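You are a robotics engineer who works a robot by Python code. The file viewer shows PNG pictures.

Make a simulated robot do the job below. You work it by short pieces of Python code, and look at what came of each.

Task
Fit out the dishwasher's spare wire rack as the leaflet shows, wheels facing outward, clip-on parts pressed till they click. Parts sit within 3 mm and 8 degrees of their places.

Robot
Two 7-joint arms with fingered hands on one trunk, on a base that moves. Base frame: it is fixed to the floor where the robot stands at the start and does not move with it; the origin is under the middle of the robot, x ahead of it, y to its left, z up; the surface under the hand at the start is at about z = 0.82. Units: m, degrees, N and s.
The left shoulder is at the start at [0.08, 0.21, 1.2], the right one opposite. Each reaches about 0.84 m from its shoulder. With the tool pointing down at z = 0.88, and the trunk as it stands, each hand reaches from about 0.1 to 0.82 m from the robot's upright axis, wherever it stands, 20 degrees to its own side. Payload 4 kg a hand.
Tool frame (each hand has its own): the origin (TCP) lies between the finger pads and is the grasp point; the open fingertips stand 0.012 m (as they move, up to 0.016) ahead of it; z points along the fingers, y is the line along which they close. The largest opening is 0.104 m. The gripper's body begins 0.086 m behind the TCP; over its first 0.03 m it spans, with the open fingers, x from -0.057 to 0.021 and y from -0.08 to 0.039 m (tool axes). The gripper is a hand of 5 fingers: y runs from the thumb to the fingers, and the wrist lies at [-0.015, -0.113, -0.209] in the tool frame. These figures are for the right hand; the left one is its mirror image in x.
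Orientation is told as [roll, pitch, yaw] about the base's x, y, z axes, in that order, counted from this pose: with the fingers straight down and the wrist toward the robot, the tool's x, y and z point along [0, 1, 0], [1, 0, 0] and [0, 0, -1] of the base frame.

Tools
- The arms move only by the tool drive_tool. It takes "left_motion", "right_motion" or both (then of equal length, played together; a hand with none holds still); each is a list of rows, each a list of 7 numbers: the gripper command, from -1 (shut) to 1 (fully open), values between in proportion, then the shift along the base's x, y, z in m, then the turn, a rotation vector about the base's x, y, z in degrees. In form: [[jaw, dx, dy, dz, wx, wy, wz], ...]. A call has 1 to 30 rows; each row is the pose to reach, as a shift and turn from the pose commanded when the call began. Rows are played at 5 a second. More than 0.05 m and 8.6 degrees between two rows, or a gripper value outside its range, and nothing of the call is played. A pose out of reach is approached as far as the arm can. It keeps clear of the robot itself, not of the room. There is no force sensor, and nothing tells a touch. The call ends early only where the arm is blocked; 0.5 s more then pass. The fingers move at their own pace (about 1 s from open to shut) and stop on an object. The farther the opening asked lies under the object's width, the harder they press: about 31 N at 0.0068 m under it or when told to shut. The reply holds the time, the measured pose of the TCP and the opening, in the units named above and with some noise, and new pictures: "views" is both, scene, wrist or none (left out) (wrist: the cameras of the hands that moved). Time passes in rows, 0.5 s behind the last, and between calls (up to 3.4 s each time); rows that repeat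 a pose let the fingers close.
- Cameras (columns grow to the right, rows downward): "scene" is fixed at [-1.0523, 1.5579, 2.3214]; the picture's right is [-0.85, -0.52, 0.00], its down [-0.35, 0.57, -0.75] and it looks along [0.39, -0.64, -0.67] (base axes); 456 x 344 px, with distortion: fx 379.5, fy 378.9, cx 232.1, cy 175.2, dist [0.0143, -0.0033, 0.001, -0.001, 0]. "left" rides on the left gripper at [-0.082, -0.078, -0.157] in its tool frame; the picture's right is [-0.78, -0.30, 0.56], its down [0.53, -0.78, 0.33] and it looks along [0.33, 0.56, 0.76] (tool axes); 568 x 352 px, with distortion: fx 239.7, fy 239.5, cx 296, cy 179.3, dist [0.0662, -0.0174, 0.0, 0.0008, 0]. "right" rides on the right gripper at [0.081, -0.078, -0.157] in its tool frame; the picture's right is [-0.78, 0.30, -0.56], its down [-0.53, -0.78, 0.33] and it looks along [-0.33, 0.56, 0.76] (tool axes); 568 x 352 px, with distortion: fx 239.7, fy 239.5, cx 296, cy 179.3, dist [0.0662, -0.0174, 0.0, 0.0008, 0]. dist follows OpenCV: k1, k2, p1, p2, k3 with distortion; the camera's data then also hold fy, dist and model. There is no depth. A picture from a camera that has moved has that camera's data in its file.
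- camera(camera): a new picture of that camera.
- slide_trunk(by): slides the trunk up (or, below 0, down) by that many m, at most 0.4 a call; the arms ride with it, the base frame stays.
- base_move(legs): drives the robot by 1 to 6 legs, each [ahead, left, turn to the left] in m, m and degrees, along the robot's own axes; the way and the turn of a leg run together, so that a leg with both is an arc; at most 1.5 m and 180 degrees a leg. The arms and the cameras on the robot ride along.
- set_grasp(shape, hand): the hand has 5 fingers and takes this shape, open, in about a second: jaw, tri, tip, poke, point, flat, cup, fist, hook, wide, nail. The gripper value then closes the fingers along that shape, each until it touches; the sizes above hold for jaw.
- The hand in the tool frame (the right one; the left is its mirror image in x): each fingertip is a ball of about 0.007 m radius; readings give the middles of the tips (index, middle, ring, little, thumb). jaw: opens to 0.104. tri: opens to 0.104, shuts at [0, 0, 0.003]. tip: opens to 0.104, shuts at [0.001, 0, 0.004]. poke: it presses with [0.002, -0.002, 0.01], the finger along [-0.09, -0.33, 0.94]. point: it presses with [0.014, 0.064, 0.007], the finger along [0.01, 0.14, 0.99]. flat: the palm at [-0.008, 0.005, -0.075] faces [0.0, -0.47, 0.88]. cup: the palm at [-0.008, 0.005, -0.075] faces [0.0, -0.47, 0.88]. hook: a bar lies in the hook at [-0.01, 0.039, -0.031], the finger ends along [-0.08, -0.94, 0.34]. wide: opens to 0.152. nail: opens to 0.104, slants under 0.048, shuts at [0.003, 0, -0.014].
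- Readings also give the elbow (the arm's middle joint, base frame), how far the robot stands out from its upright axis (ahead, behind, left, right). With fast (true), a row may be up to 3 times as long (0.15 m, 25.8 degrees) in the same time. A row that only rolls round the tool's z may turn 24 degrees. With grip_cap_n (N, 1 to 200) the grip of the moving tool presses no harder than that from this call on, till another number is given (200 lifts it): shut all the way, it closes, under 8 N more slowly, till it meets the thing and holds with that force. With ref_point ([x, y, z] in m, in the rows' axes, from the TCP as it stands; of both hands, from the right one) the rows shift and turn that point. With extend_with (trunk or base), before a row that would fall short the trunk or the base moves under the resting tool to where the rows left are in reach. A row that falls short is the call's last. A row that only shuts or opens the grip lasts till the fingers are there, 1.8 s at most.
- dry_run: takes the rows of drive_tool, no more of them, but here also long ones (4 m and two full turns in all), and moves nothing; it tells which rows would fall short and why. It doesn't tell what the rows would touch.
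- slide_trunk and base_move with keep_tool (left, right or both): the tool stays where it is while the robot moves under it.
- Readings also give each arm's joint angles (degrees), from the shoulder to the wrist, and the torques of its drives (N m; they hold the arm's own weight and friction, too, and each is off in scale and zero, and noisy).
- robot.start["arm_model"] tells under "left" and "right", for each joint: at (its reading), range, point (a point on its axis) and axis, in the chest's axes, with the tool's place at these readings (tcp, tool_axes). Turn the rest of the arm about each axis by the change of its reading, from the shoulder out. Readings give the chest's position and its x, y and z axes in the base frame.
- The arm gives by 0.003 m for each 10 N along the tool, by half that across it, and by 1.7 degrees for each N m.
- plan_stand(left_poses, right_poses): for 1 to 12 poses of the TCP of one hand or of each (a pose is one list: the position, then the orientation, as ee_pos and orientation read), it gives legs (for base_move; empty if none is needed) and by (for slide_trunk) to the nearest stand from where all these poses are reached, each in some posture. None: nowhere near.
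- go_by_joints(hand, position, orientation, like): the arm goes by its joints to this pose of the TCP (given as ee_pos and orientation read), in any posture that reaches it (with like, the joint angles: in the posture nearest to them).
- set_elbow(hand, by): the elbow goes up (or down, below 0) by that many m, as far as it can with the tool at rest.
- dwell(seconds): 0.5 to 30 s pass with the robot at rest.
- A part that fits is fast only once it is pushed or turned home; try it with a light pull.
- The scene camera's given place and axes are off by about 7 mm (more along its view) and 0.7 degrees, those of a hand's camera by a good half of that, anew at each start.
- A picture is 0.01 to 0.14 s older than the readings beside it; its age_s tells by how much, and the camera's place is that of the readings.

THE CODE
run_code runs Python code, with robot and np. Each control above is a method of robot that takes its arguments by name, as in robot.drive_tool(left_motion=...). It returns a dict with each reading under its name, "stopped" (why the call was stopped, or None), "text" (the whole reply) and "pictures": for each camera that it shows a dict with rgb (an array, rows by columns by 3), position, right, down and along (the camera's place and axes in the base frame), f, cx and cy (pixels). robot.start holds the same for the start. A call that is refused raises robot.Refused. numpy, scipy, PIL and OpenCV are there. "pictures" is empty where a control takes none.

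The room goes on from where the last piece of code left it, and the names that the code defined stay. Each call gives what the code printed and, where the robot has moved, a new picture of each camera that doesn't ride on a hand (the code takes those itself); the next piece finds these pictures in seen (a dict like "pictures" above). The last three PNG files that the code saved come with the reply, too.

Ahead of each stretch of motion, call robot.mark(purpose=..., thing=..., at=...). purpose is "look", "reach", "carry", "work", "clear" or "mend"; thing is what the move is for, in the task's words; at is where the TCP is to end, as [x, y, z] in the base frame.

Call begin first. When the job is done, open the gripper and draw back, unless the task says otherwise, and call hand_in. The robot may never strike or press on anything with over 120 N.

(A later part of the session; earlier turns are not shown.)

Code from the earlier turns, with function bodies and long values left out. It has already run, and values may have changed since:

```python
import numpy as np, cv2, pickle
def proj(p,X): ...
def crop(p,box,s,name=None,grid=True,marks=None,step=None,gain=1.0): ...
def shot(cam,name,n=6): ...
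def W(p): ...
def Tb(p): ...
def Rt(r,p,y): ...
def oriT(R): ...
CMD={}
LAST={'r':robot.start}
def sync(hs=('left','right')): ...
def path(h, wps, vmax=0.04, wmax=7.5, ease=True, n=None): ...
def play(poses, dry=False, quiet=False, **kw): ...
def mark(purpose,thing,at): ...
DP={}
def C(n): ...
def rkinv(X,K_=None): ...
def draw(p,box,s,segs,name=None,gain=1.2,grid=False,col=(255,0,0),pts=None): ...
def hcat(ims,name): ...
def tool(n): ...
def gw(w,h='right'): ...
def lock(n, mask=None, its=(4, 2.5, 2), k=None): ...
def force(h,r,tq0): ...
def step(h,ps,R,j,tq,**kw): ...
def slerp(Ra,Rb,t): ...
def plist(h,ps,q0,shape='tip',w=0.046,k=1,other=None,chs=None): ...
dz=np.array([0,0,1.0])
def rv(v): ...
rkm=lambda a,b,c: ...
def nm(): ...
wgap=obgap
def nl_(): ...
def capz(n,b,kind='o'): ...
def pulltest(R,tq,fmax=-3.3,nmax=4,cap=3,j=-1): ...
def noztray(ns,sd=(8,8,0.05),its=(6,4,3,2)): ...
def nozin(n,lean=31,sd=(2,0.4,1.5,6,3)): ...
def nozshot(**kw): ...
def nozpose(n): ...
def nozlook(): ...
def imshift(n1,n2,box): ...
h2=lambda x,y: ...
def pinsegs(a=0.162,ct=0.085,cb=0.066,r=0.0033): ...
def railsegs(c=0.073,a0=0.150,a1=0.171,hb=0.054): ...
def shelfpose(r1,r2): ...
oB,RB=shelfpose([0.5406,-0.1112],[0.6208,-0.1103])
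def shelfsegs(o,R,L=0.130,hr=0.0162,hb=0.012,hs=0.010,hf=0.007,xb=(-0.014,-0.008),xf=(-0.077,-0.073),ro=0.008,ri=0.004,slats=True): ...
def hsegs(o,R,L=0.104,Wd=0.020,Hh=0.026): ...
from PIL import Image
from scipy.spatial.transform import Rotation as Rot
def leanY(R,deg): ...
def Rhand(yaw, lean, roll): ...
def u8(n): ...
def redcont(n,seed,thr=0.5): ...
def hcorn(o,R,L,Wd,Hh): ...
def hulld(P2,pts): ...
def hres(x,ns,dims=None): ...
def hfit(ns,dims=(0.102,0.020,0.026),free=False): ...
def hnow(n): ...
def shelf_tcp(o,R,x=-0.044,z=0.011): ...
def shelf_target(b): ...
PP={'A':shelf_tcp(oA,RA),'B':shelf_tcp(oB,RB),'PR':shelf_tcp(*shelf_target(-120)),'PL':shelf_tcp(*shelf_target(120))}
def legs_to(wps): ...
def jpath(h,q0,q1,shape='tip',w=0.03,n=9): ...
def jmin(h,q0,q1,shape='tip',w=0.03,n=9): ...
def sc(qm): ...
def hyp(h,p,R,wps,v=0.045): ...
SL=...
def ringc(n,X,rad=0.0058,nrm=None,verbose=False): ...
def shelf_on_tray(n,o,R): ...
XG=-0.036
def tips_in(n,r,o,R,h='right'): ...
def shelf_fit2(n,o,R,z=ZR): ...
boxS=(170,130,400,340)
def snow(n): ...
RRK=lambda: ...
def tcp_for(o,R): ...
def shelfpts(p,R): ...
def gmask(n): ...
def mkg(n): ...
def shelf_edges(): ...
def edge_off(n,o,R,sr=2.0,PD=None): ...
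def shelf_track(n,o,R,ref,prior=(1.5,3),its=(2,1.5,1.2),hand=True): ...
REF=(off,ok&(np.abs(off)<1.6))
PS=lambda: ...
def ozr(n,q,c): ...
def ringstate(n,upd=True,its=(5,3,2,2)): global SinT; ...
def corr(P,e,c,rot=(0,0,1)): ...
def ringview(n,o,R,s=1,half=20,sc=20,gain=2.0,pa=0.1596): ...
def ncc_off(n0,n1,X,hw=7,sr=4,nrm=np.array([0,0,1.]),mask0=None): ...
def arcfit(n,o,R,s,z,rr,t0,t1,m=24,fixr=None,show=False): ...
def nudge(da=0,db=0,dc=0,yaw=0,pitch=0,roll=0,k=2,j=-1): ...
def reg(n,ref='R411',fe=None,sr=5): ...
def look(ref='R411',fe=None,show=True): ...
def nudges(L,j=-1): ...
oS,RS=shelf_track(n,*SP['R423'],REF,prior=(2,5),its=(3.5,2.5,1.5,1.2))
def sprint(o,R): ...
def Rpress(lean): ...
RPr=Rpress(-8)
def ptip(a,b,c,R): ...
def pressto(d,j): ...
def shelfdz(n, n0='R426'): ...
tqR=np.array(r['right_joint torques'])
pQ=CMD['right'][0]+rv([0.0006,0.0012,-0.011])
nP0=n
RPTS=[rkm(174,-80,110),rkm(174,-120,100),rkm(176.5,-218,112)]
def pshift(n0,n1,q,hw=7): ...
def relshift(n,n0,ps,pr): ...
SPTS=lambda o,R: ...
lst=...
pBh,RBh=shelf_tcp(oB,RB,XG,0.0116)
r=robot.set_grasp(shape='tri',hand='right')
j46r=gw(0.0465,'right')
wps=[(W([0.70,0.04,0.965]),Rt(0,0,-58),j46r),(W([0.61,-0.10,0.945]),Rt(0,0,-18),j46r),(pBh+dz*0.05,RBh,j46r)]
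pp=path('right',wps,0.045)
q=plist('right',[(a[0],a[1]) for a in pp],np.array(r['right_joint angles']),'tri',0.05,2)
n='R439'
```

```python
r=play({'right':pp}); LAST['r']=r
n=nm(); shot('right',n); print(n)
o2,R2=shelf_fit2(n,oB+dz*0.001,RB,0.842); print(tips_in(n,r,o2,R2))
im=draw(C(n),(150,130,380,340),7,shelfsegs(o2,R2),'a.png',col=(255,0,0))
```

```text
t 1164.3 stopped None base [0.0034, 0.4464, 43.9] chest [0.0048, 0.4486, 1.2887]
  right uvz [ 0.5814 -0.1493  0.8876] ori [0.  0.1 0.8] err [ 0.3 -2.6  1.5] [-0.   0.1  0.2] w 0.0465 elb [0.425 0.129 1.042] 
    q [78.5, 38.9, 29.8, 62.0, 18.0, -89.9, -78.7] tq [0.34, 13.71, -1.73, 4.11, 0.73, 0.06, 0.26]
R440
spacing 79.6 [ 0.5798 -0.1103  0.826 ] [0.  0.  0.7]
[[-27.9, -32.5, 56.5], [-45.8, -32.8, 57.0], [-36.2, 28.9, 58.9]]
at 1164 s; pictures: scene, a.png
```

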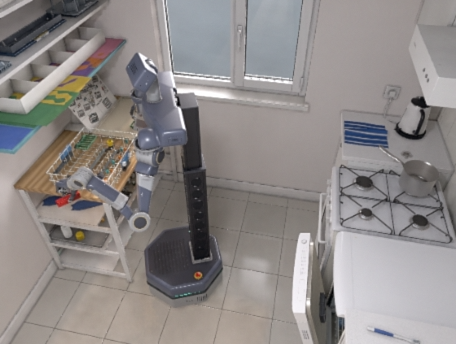

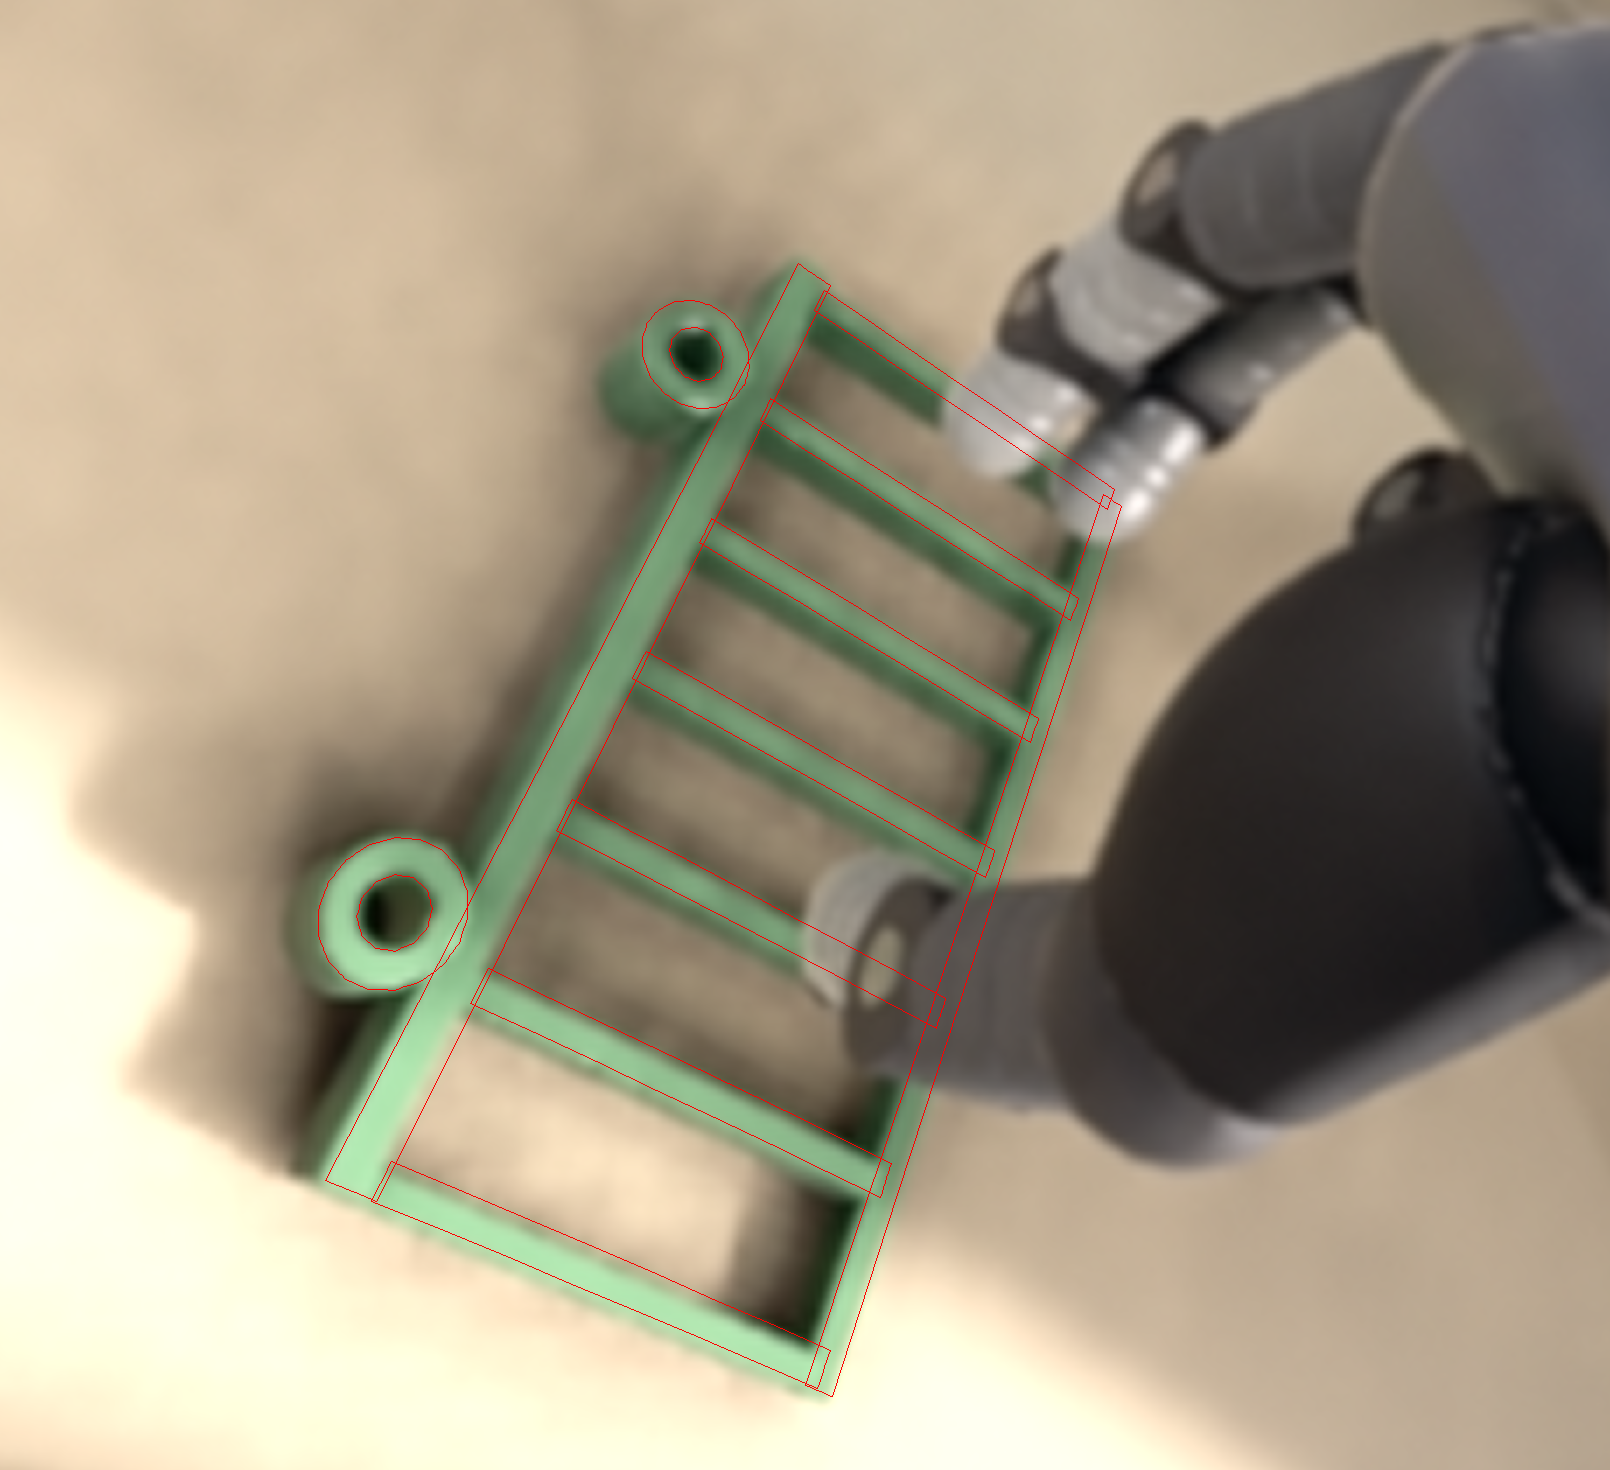

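```python
p1=CMD['right'][0]+R2[:,1]*0.0021
r=play({'right':[(p1-dz*0.015,RBh,j46r),(p1-dz*0.032,RBh,j46r),(p1-dz*0.041,RBh,j46r)]}); LAST['r']=r
tqR=np.array(r['right_joint torques'])
n=nm(); shot('right',n); print(n)
o2,R2=shelf_fit2(n,o2,R2,0.842); print(tips_in(n,r,o2,R2))
im=draw(C(n),boxS,7,shelfsegs(o2,R2),'a.png',col=(255,0,0))
```

```text
t 1165.5 stopped None base [0.0034, 0.4464, 43.9] chest [0.0048, 0.4483, 1.2887]
  right uvz [ 0.5795 -0.1487  0.8459] ori [0.  0.1 0.7] err [ 0.5 -1.9  0.8] [-0.   0.1  0.1] w 0.0465 elb [0.42  0.132 1.037] 
    q [79.5, 37.2, 30.3, 56.4, 18.8, -83.9, -82.4] tq [0.52, 13.68, -2.09, 4.09, 0.78, -0.1, 0.22]
R441
spacing 79.2 [ 0.5789 -0.1108  0.826 ] [0.  0.  0.6]
[[-28.3, -29.6, 13.3], [-46.2, -29.8, 13.8], [-36.5, 31.8, 15.6]]
at 1166 s; pictures: scene, a.png
```

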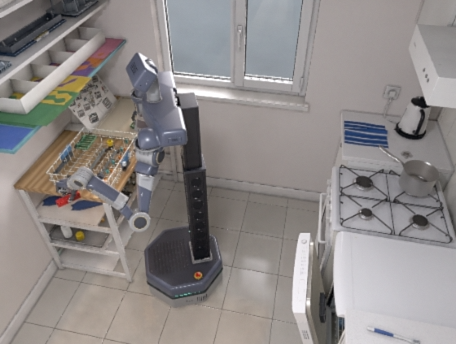

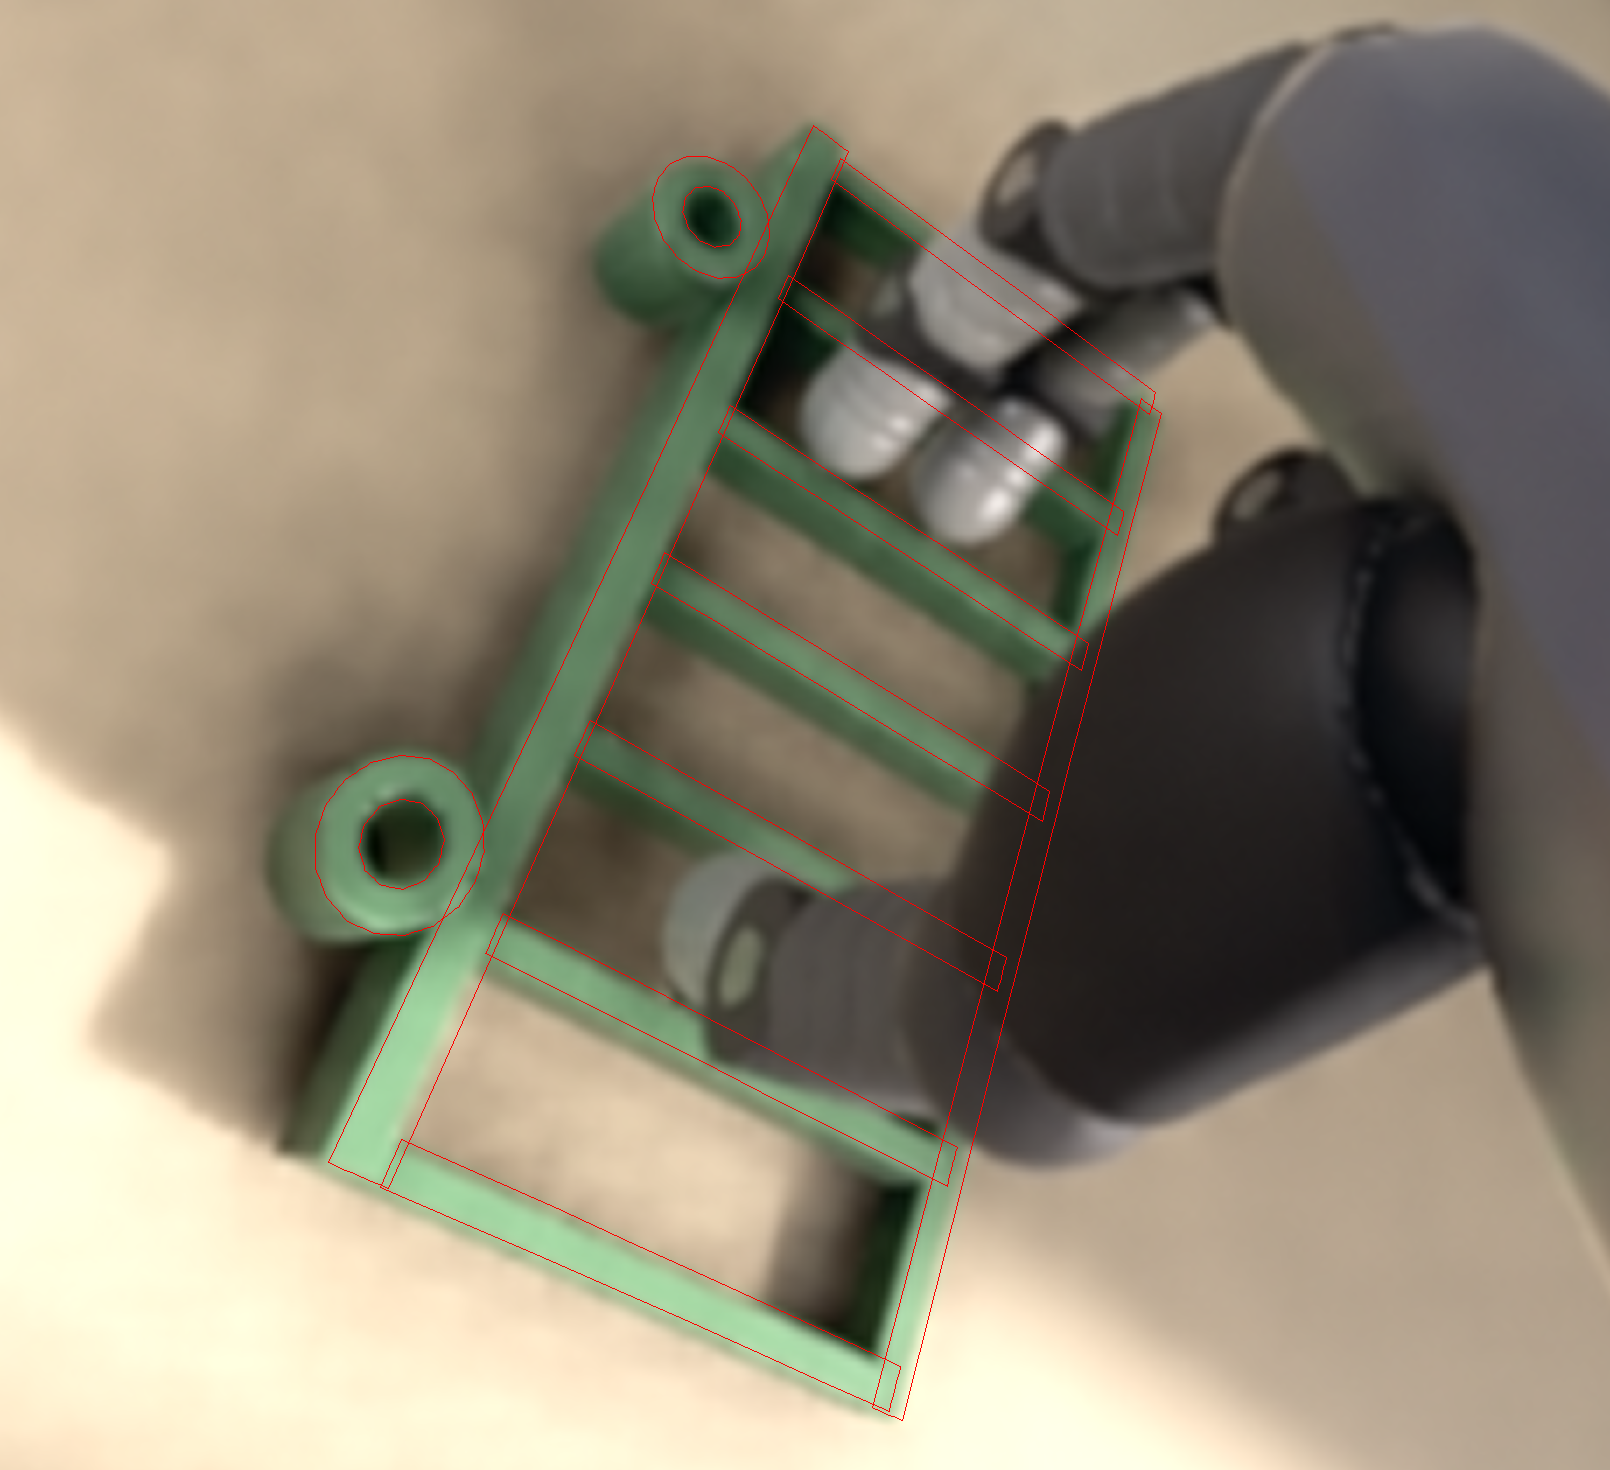

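```python
p1=CMD['right'][0]-R2[:,1]*0.0003
r=step('right',[p1-dz*0.004,p1-dz*0.0075],RBh,j46r,tqR); LAST['r']=r
n=nm(); shot('right',n); print(n,r['right_fingertips'])
o2,R2=shelf_fit2(n,o2,R2,0.841); print(tips_in(n,r,o2,R2))
```

```text
cmd [ -99.4 -444.4   17.2] act [ -98.3 -445.4   17.2] F [-0.2  0.1  2.8] w 0.0467 0.0122 None
R442 [[0.0081, 0.0301, 0.0048], [-0.0085, 0.0312, 0.0039], [-0.0254, -0.0075, -0.0546], [-0.0363, -0.0083, -0.0606], [-0.0002, -0.0313, 0.0025]]
spacing 79.9 [ 0.5798 -0.1117  0.825 ] [0.  0.  0.6]
[[-28.0, -30.3, 7.8], [-44.6, -31.4, 8.7], [-36.2, 31.1, 10.1]]
at 1166 s; pictures: scene
```

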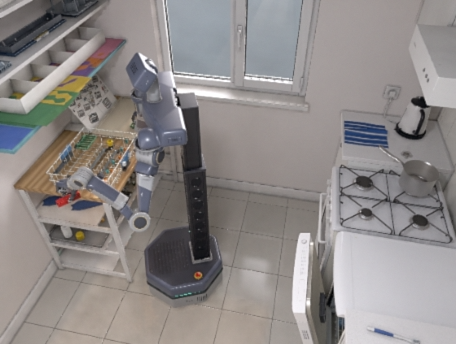

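```python
RB2=Rot.from_rotvec(R2[:,0]*-1.0,degrees=True).as_matrix()@RBh
p1=CMD['right'][0]-dz*0.0005
r=step('right',[p1,p1],RB2,-1,tqR,grip_cap_n=10); LAST['r']=r
n=nm(); shot('right',n,10); nB=n; print(n, r['right_fingertips'])
o2,R2=shelf_fit2(n,o2,R2,0.841); print(tips_in(n,r,o2,R2))
tS=tool(n); SinT=(tS[1].T@(o2-tS[0]),tS[1].T@R2); print(SinT[0])
mark('carry','cup shelf',PP['PL'][0])
r=step('right',[p1+dz*0.004,p1+dz*0.010,p1+dz*0.02],RB2,-1,tqR); LAST['r']=r
n=nm(); shot('right',n,10); print(n, r['right_fingertips'])
for k in (nB,n):
    o,R=snow(k); print(k,[arcfit(k,o,R,s,16,4,0,2*np.pi*23/24,fixr=-0.4 if s==1 else -0.7)[1].round(1) for s in (1,-1)])
    shelf_track(k,o,R,REF)
im=draw(C(n),boxS,7,shelfsegs(*snow(n)),'a.png',col=(255,0,0))
```

```text
cmd [ -99.4 -444.4   16.7] act [ -99.4 -444.3   17.1] F [-0.3  0.3  1.6] w 0.0432 0.0122 None
R443 [[0.009, 0.0276, 0.0038], [-0.0084, 0.0276, 0.0025], [-0.0242, -0.0072, -0.0581], [-0.036, -0.0081, -0.0639], [0.0, -0.029, 0.003]]
spacing 80.6 [ 0.5792 -0.1109  0.825 ] [0.  0.  0.7]
[[-26.9, -27.4, 9.3], [-44.3, -27.3, 10.5], [-35.7, 29.3, 8.9]]
[ 0.03578426 -0.00001659  0.01258786]
cmd [ -99.4 -444.4   36.7] act [-101.2 -446.3   37.1] F [-0.2  0.2 -0.5] w 0.0416 0.0122 None
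R444 [[0.0085, 0.0272, 0.0041], [-0.0091, 0.0283, 0.0038], [-0.0251, -0.0056, -0.0651], [-0.0369, -0.0064, -0.0697], [0.0, -0.029, 0.003]]
R443 [array([231. , 250.2]), array([274.6, 158.7])]
track R443 74 med 0.18 [-0.15  0.42  0.17 -0.63 -0.34  0.05]
R444 [array([230.6, 250.2]), array([274.8, 159.2])]
track R444 55 med 0.23 [ 0.15  1.22 -0.07  0.21 -1.06 -0.6 ]
at 1168 s; pictures: scene, a.png
```

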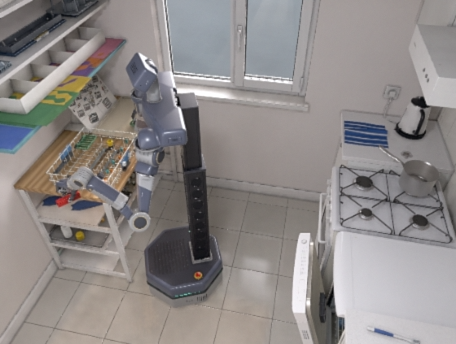

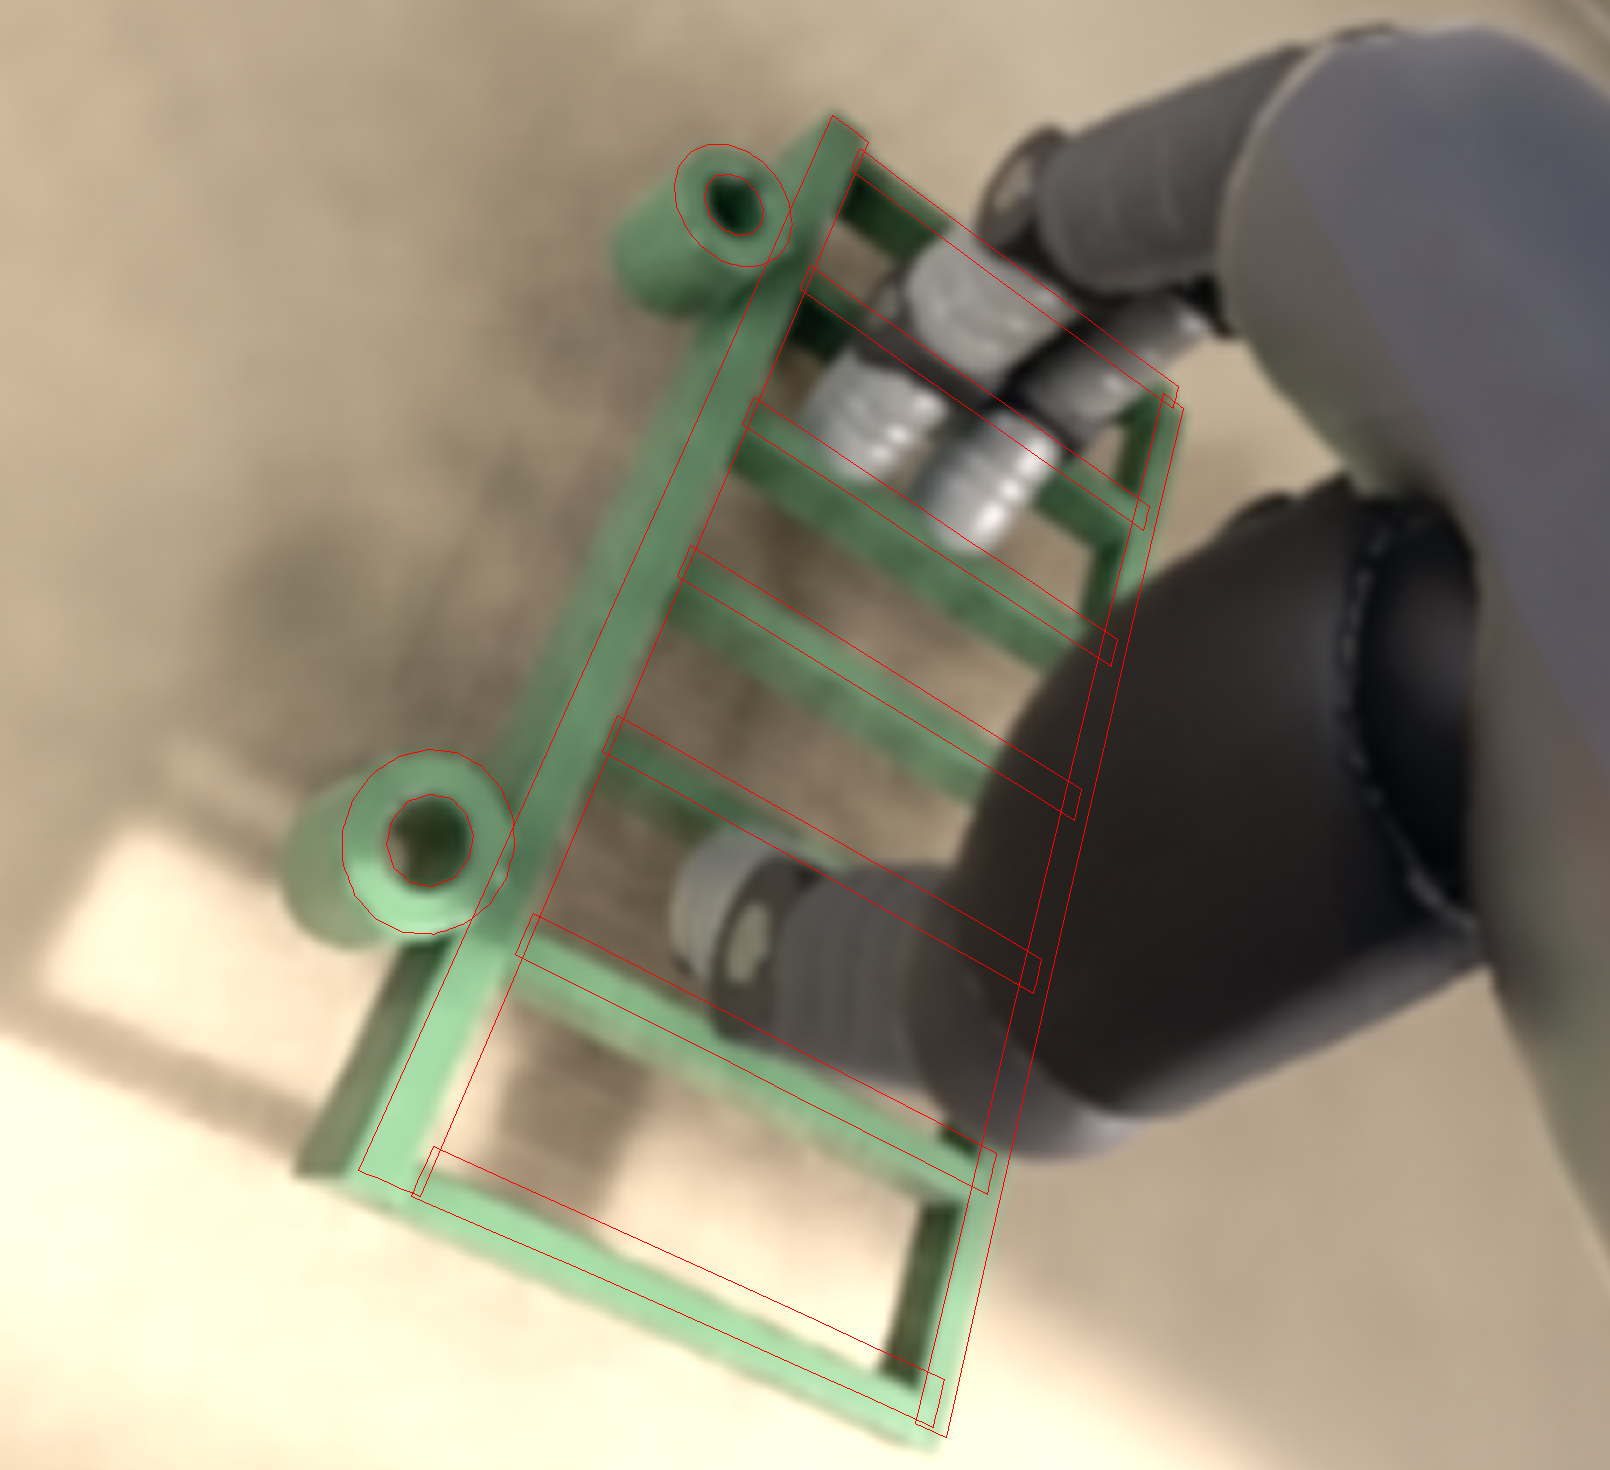

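```python
Rtilt=RRK()@Rot.from_euler('y',-7,degrees=True).as_matrix()
pH1,RP=tcp_for(rkm(144,120,110),Rtilt); print(Tb(pH1),oriT(RP))
p0=CMD['right'][0]
wps=[(W([0.61,-0.11,0.94]),slerp(RB2,RP,0.2),-1),(W([0.68,-0.01,0.968]),slerp(RB2,RP,0.58),-1),(W([0.74,0.18,0.968]),slerp(RB2,RP,0.88),-1),(W([0.76,0.36,0.955]),RP,-1),(pH1,RP,-1)]
pp=path('right',wps,0.045)
print([(rkinv(a[0])*1000).round(0).tolist()+[float(wgap(shelfpts(a[0],a[1]))[0])] for a in pp])
q=plist('right',[(a[0],a[1]) for a in pp],np.array(r['right_joint angles']),'tri',0.045,2,other=SL)
for c,Rs in ((92,Rtilt),(85,RRK()),(73,RRK())):
    q=plist('right',[tcp_for(rkm(160,120,c),Rs)],q,'tri',0.045)
```

```text
[0.7691571  0.42372138 0.93845729] [  7.1  -1.1 -88.6]
[[-93.0, -437.0, 54.0, 169.8], [-80.0, -422.0, 88.0, 151.8], [-66.0, -406.0, 120.0, 130.9], [-50.0, -385.0, 126.0, 106.7], [-34.0, -364.0, 132.0, 83.0], [-18.0, -342.0, 139.0, 59.0], [-2.0, -321.0, 145.0, 39.0], [13.0, -288.0, 148.0, 21.6], [28.0, -246.0, 148.0, 17.1], [42.0, -204.0, 148.0, 17.2], [57.0, -162.0, 148.0, 17.6], [71.0, -120.0, 147.0, 30.4], [77.0, -76.0, 144.0, 46.5], [83.0, -32.0, 141.0, 45.3], [90.0, 12.0, 138.0, 43.2], [96.0, 56.0, 135.0, 37.9], [103.0, 99.0, 124.0, 27.3], [107.0, 120.0, 118.0, 21.8]]
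0 [ -93. -437.   54.] room 0.250 tab 0.044 rackH 0.138 wireH 28.900 rackA 0.060 oth 0.433 e 0.001 [ 76.  35.  31.  65.  20. -86. -76.]
2 [ -66. -406.  120.] room 0.233 tab 0.110 rackH 0.160 wireH 64.700 rackA 0.048 oth 0.422 e 0.002 [ 65.  31.  32.  84.  15. -88. -51.]
4 [ -34. -364.  132.] room 0.183 tab 0.123 rackH 0.115 wireH 102.900 rackA 0.042 oth 0.405 e 0.002 [ 53.  25.  31.  95.   7. -82. -27.]
6 [  -2. -321.  145.] room 0.135 tab 0.135 rackH 0.073 wireH 141.400 rackA 0.042 oth 0.395 e 0.002 [ 41.  22.  28. 100.  -8. -80.   1.]
8 [  28. -246.  148.] room 0.107 tab 0.138 rackH 0.023 wireH 122.500 rackA 0.046 oth 0.385 e 0.002 [ 27.  20.  22. 103. -25. -84.  30.]
10 [  57. -162.  148.] room 0.081 tab 0.137 rackH 0.022 wireH 99.100 rackA 0.041 oth 0.380 e 0.002 [ 15.  23.  16.  98. -39. -94.  56.]
12 [ 77. -76. 144.] room 0.060 tab 0.133 rackH 0.018 wireH 82.500 rackA 0.039 oth 0.372 e 0.001 [   4.   29.   12.   88.  -46. -104.   75.]
14 [ 90.  12. 138.] room 0.053 tab 0.127 rackH 0.012 wireH 71.200 rackA 0.050 oth 0.309 e 0.001 [  -6.   36.   11.   76.  -48. -110.   92.]
16 [103.  99. 124.] room 0.059 tab 0.113 rackH -0.002 wireH 56.100 rackA 0.078 oth 0.246 e 0.002 [ -13.   45.   11.   58.  -48. -111.  107.]
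17 [107. 120. 118.] room 0.064 tab 0.107 rackH -0.007 wireH 51.900 rackA 0.087 oth 0.231 e 0.001 [ -15.   48.   11.   53.  -47. -110.  111.]
0 [123. 120. 100.] room 0.077 tab 0.089 rackH -0.008 wireH 36.300 rackA 0.096  e 0.001 [ -13.   50.   12.   45.  -47. -105.  114.]
0 [124. 120.  98.] room 0.075 tab 0.087 rackH -0.008 wireH 33.400 rackA 0.119  e 0.001 [ -11.   56.   13.   35.  -46. -106.  112.]
0 [124. 120.  86.] room 0.087 tab 0.075 rackH -0.010 wireH 32.200 rackA 0.118  e 0.000 [ -11.   56.   13.   33.  -45. -105.  113.]
at 1168 s; pictures: none, as the robot has not moved
```

```python
play({'right':pp},dry=True)
r=play({'right':pp}); LAST['r']=r
n=nm(); shot('right',n,10); print(n); nL0=n
lock(n,mkg(n),its=(6,4,3,2,2))
o,R=shelf_track(n,*snow(n),REF); sprint(o,R)
PS=lambda: list(pinsegs(0.160,0.090,0.073,0.0034))
Image.fromarray(u8(n)).resize((1704,1056),Image.LANCZOS).save('b.png')
im=draw(C(n),(150,130,310,290),9,PS()+list(railsegs(0.073,0.1513,0.175,0.055))+list(shelfsegs(o,R)),'a.png',col=(255,0,0),gain=1.8)
```

```text
every row is in reach
right fingertips at the last pose, as now bent (base frame): [[0.602, 0.632, 0.936], [0.586, 0.626, 0.934], [0.55, 0.65, 0.999], [0.539, 0.646, 1.003], [0.574, 0.682, 0.935]]
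t 1173.0 stopped None base [0.0034, 0.4464, 43.9] chest [0.0051, 0.4502, 1.2872]
  right uvz [0.7711 0.4194 0.9384] ori [  7.2  -0.9 -88.5] err [ 2.  -4.4 -0.1] [ 0.2 -0.1  0.1] w 0.0413 elb [0.471 0.396 1.065] 
    q [-14.7, 46.7, 12.3, 55.0, -47.9, -109.9, 109.3] tq [0.63, 14.56, -2.38, 3.22, -1.03, -0.14, 0.24]
R445
lock R445 241 med 0.22 [ 0.1 -3.  -0.2] [0.29 0.11 0.09]
track R445 73 med 0.26 [-0.09  0.21 -2.22 -1.24 -1.35  0.07]
rings [[146.3, 155.1, 108.0], [146.2, 75.1, 108.9]] rot [-0.7 -8.3 -0.1]
at 1173 s; pictures: scene, b.png, a.png
```

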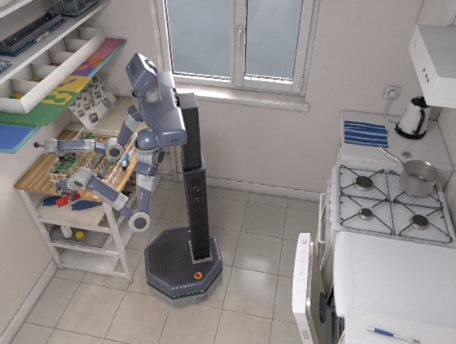

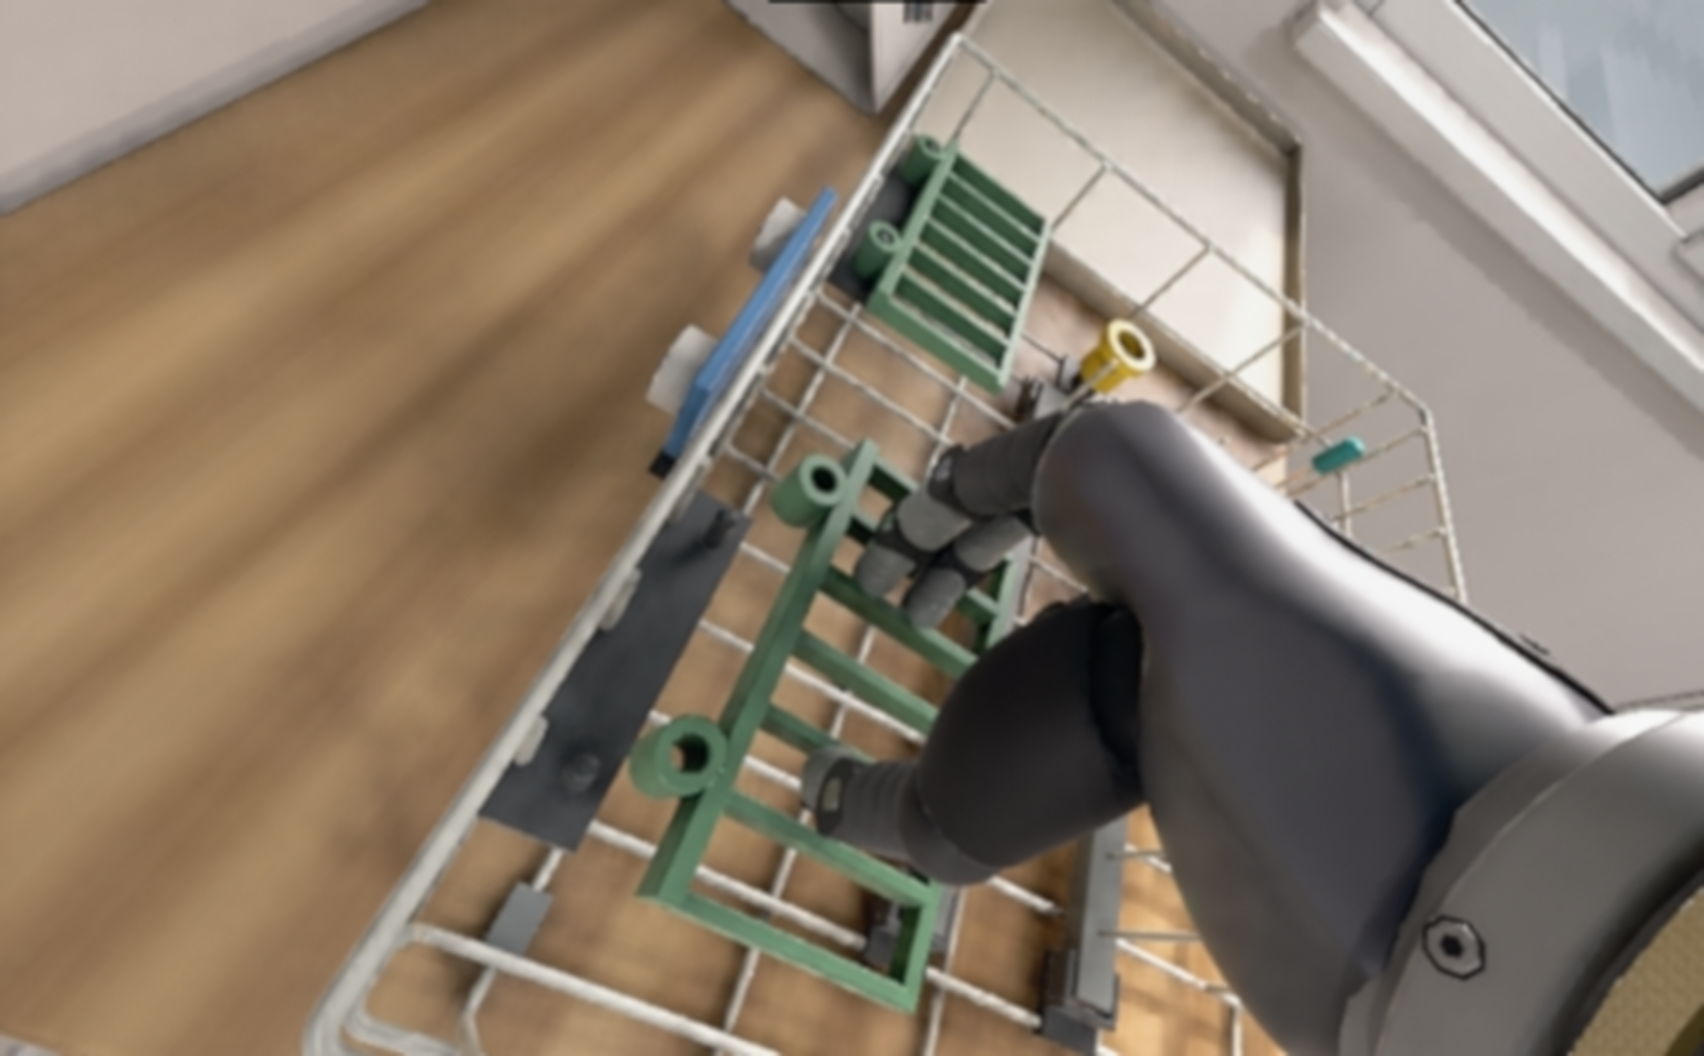

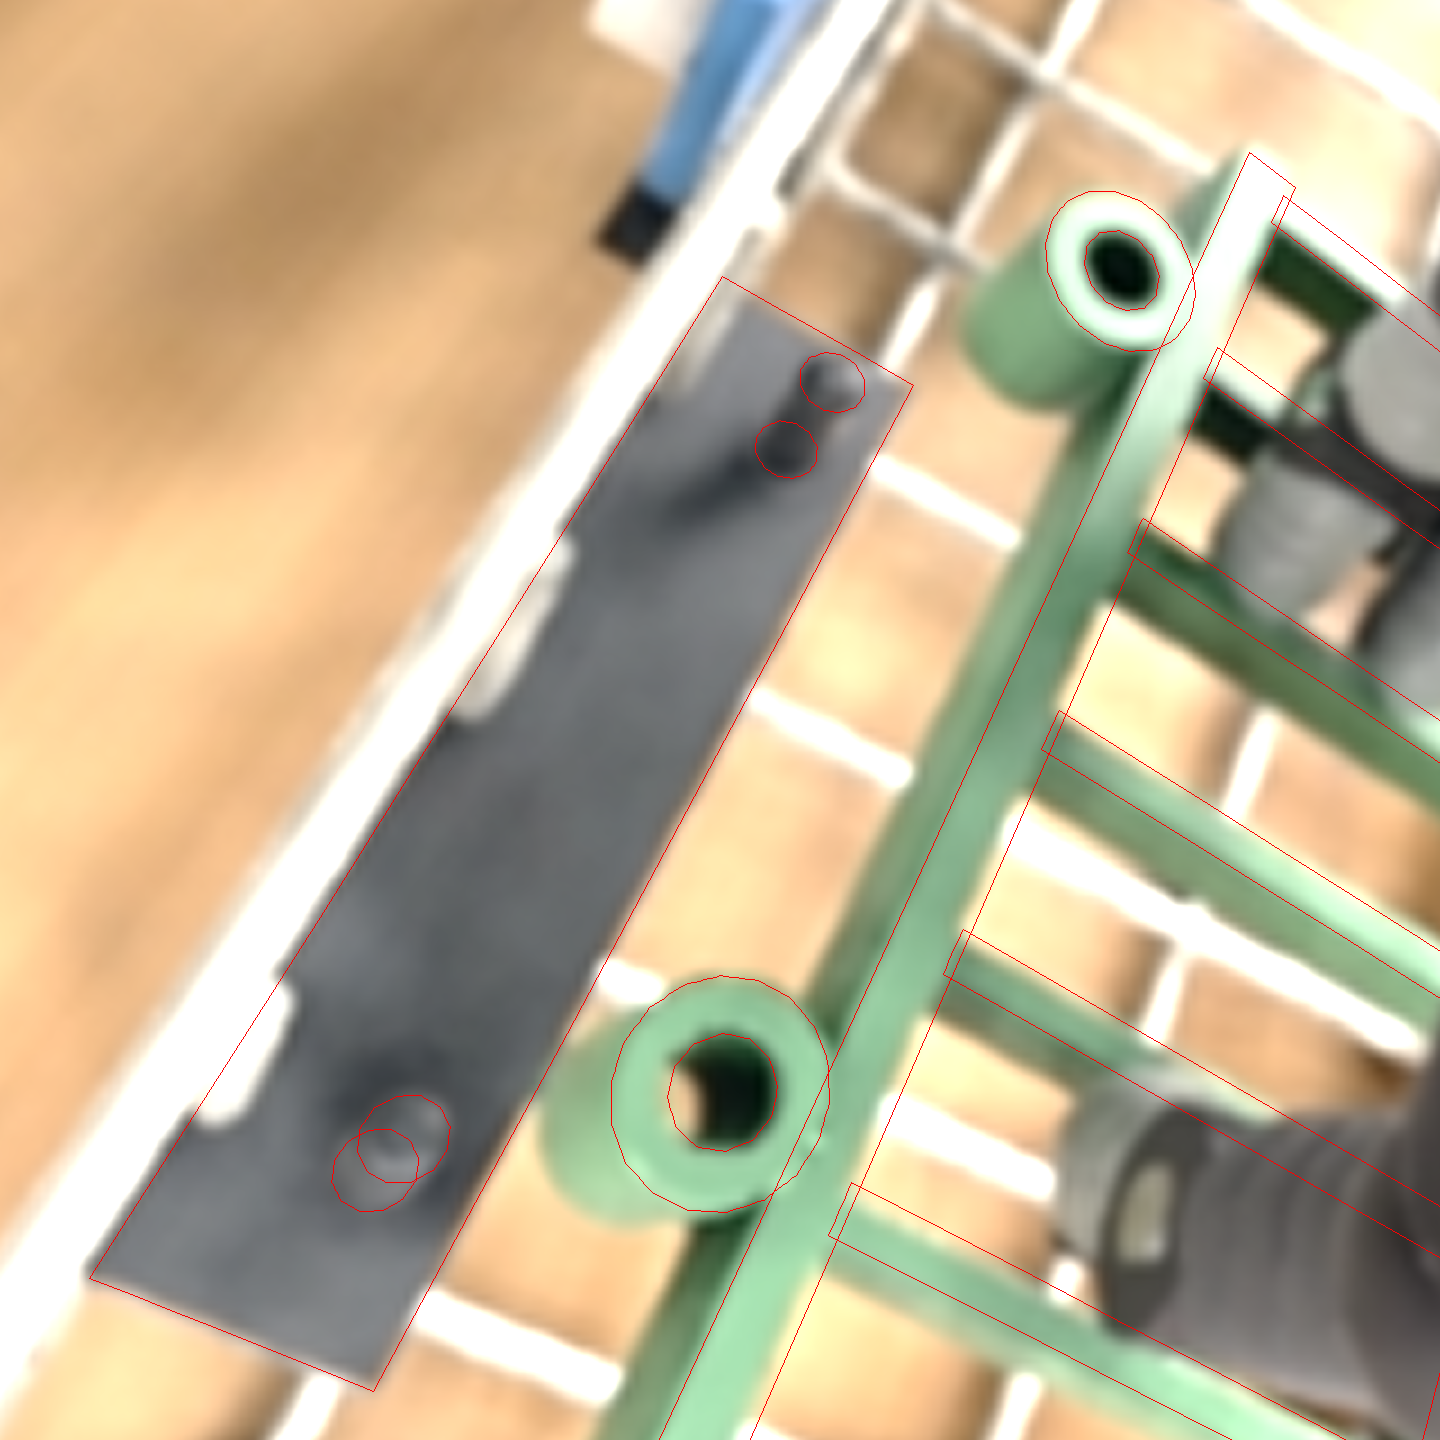

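```python
t=tool(n); SinT=(t[1].T@(o-t[0]),t[1].T@R)
FEL={'railcorner':rkm(151.3,175,73),'stub120':rkm(174,120,112),'stub160':rkm(174,160,112),'stub80':rkm(174,80,112),'foot':rkm(160,190,8),'ring':rkm(160,-80,90),'wire200':rkm(174,200,112)}
print({k:proj(C(n),X[None])[0].round(0).tolist() for k,X in FEL.items()})
FEL.pop('foot')
PT=[rkm(160,160,90),rkm(160,80,90)]
tqR=np.array(r['right_joint torques'])
r=nudges([(6,3,-3,0.3,0.3,0),(10.5,4.5,-9,0.5,0.5,0),(11,4.5,-14.5,0.5,0.5,0)])
n=look(nL0,FEL)
lock(n,mkg(n),its=(3,2,2)); sprint(*shelf_track(n,*snow(n),REF))
```

```text
{'railcorner': [191.0, 284.0], 'stub120': [210.0, 191.0], 'stub160': [178.0, 241.0], 'stub80': [235.0, 152.0], 'foot': [163.0, 303.0], 'ring': [294.0, 78.0], 'wire200': [133.0, 312.0]}
cmd [118.  124.7 103.9] act [118.8 123.5 103.9] F [ 1.1 -0.8 -2.8] w 0.0412 None
reg R446 4 [ 0.69  0.89 -1.4  -0.19 -0.01  0.1 ] res 0.36
track R446 71 med 0.22 [ 0.49  1.37  2.38  1.45  0.51 -0.39]
rings [[157.4, 162.3, 95.5], [157.0, 82.3, 94.3]] rot [ 0.9 -7.7 -0.3]
  ring 1 top [229.9 250.8] bottom [220.7 253.7] 21 pin [217.1 250.7] off arc [-3.2  0.8] off top [-3.1  0.7] per mm up [0.1 0.2]
  ring -1 top [274.1 159.4] bottom [263.7 166.6] 9 pin [260.9 165.6] off arc [-2.6 -0.6] off top [-3.  -0.7] per mm up [0.1 0.7]
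lock R446 252 med 0.27 [ 1.  -2.4 -1. ] [0.32 0.12 0.1 ]
track R446 72 med 0.19 [ 0.27  0.92  1.4   0.93  0.28 -0.27]
rings [[157.3, 161.8, 95.1], [156.9, 81.8, 94.3]] rot [ 0.5 -7.9 -0.4]
at 1175 s; pictures: scene, a.png
```

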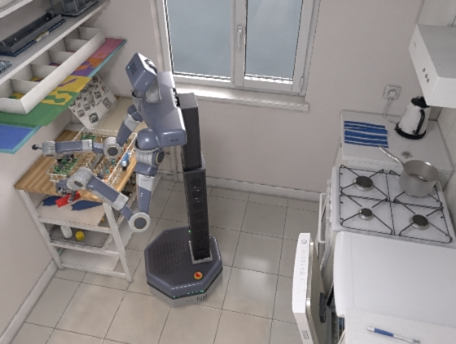

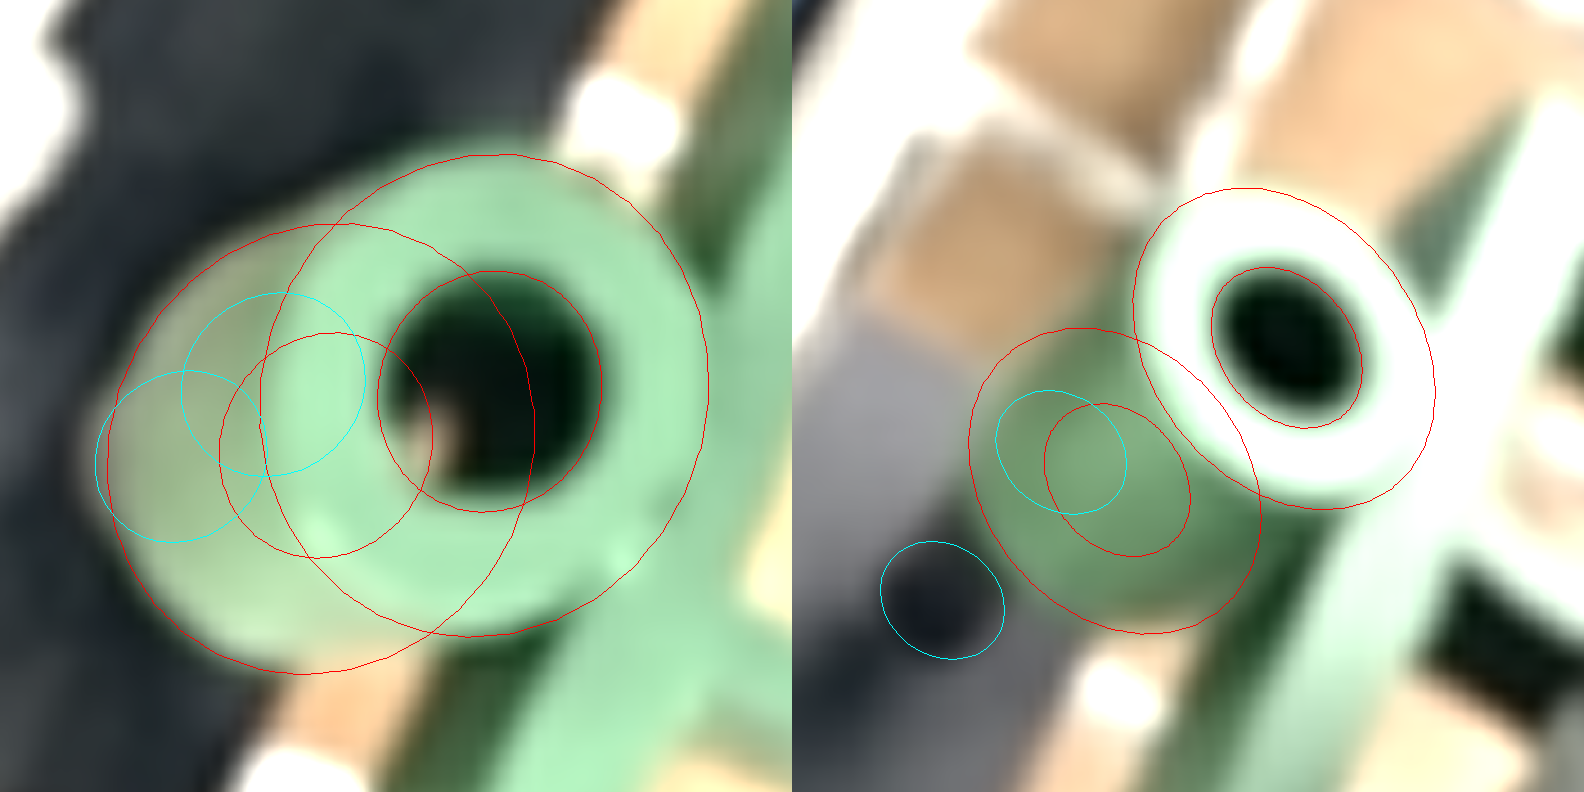

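```python
tqR=np.array(r['right_joint torques'])
r=nudges([(0.4,-1.3,-2),(0.8,-1.5,-4),(1.7,-1.5,-5),(2.7,-1.5,-5.4),(3.7,-1.5,-5.8),(4.5,-1.5,-6)])
n=look(nL0,FEL)
lock(n,mkg(n),its=(3,2,2)); sprint(*shelf_track(n,*snow(n),REF,prior=(2,5)))
```

```text
cmd [122.5 123.2  97.9] act [122.6 122.9  98.6] F [-0.8 -0.5  0.7] w 0.0414 None
reg R447 4 [-0.6   1.15  0.1   0.02  0.04 -0.07] res 0.25
track R447 69 med 0.20 [ 0.31  1.06  2.04  1.46 -2.41 -0.56]
rings [[160.2, 162.0, 93.5], [159.5, 82.0, 91.8]] rot [  1.2 -10.6  -0.6]
  ring 1 top [231.9 250.5] bottom [221.4 253. ] 24 pin [221.9 251.3] off arc [-0.2  1.1] off top [-1.   0.9] per mm up [0.1 0.2]
  ring -1 top [275.9 158.7] bottom [266.  167.6] 11 pin [265.2 165. ] off arc [-1.6  1.8] off top [-1.   0.6] per mm up [0.1 0.7]
lock R447 247 med 0.27 [-0.1 -2.3 -0.9] [ 0.25  0.06 -0.03]
track R447 69 med 0.19 [ 0.34  1.13  2.15  1.52 -2.4  -0.57]
rings [[160.2, 161.4, 92.8], [159.5, 81.4, 91.1]] rot [  1.2 -10.7  -0.6]
at 1176 s; pictures: scene, a.png
```

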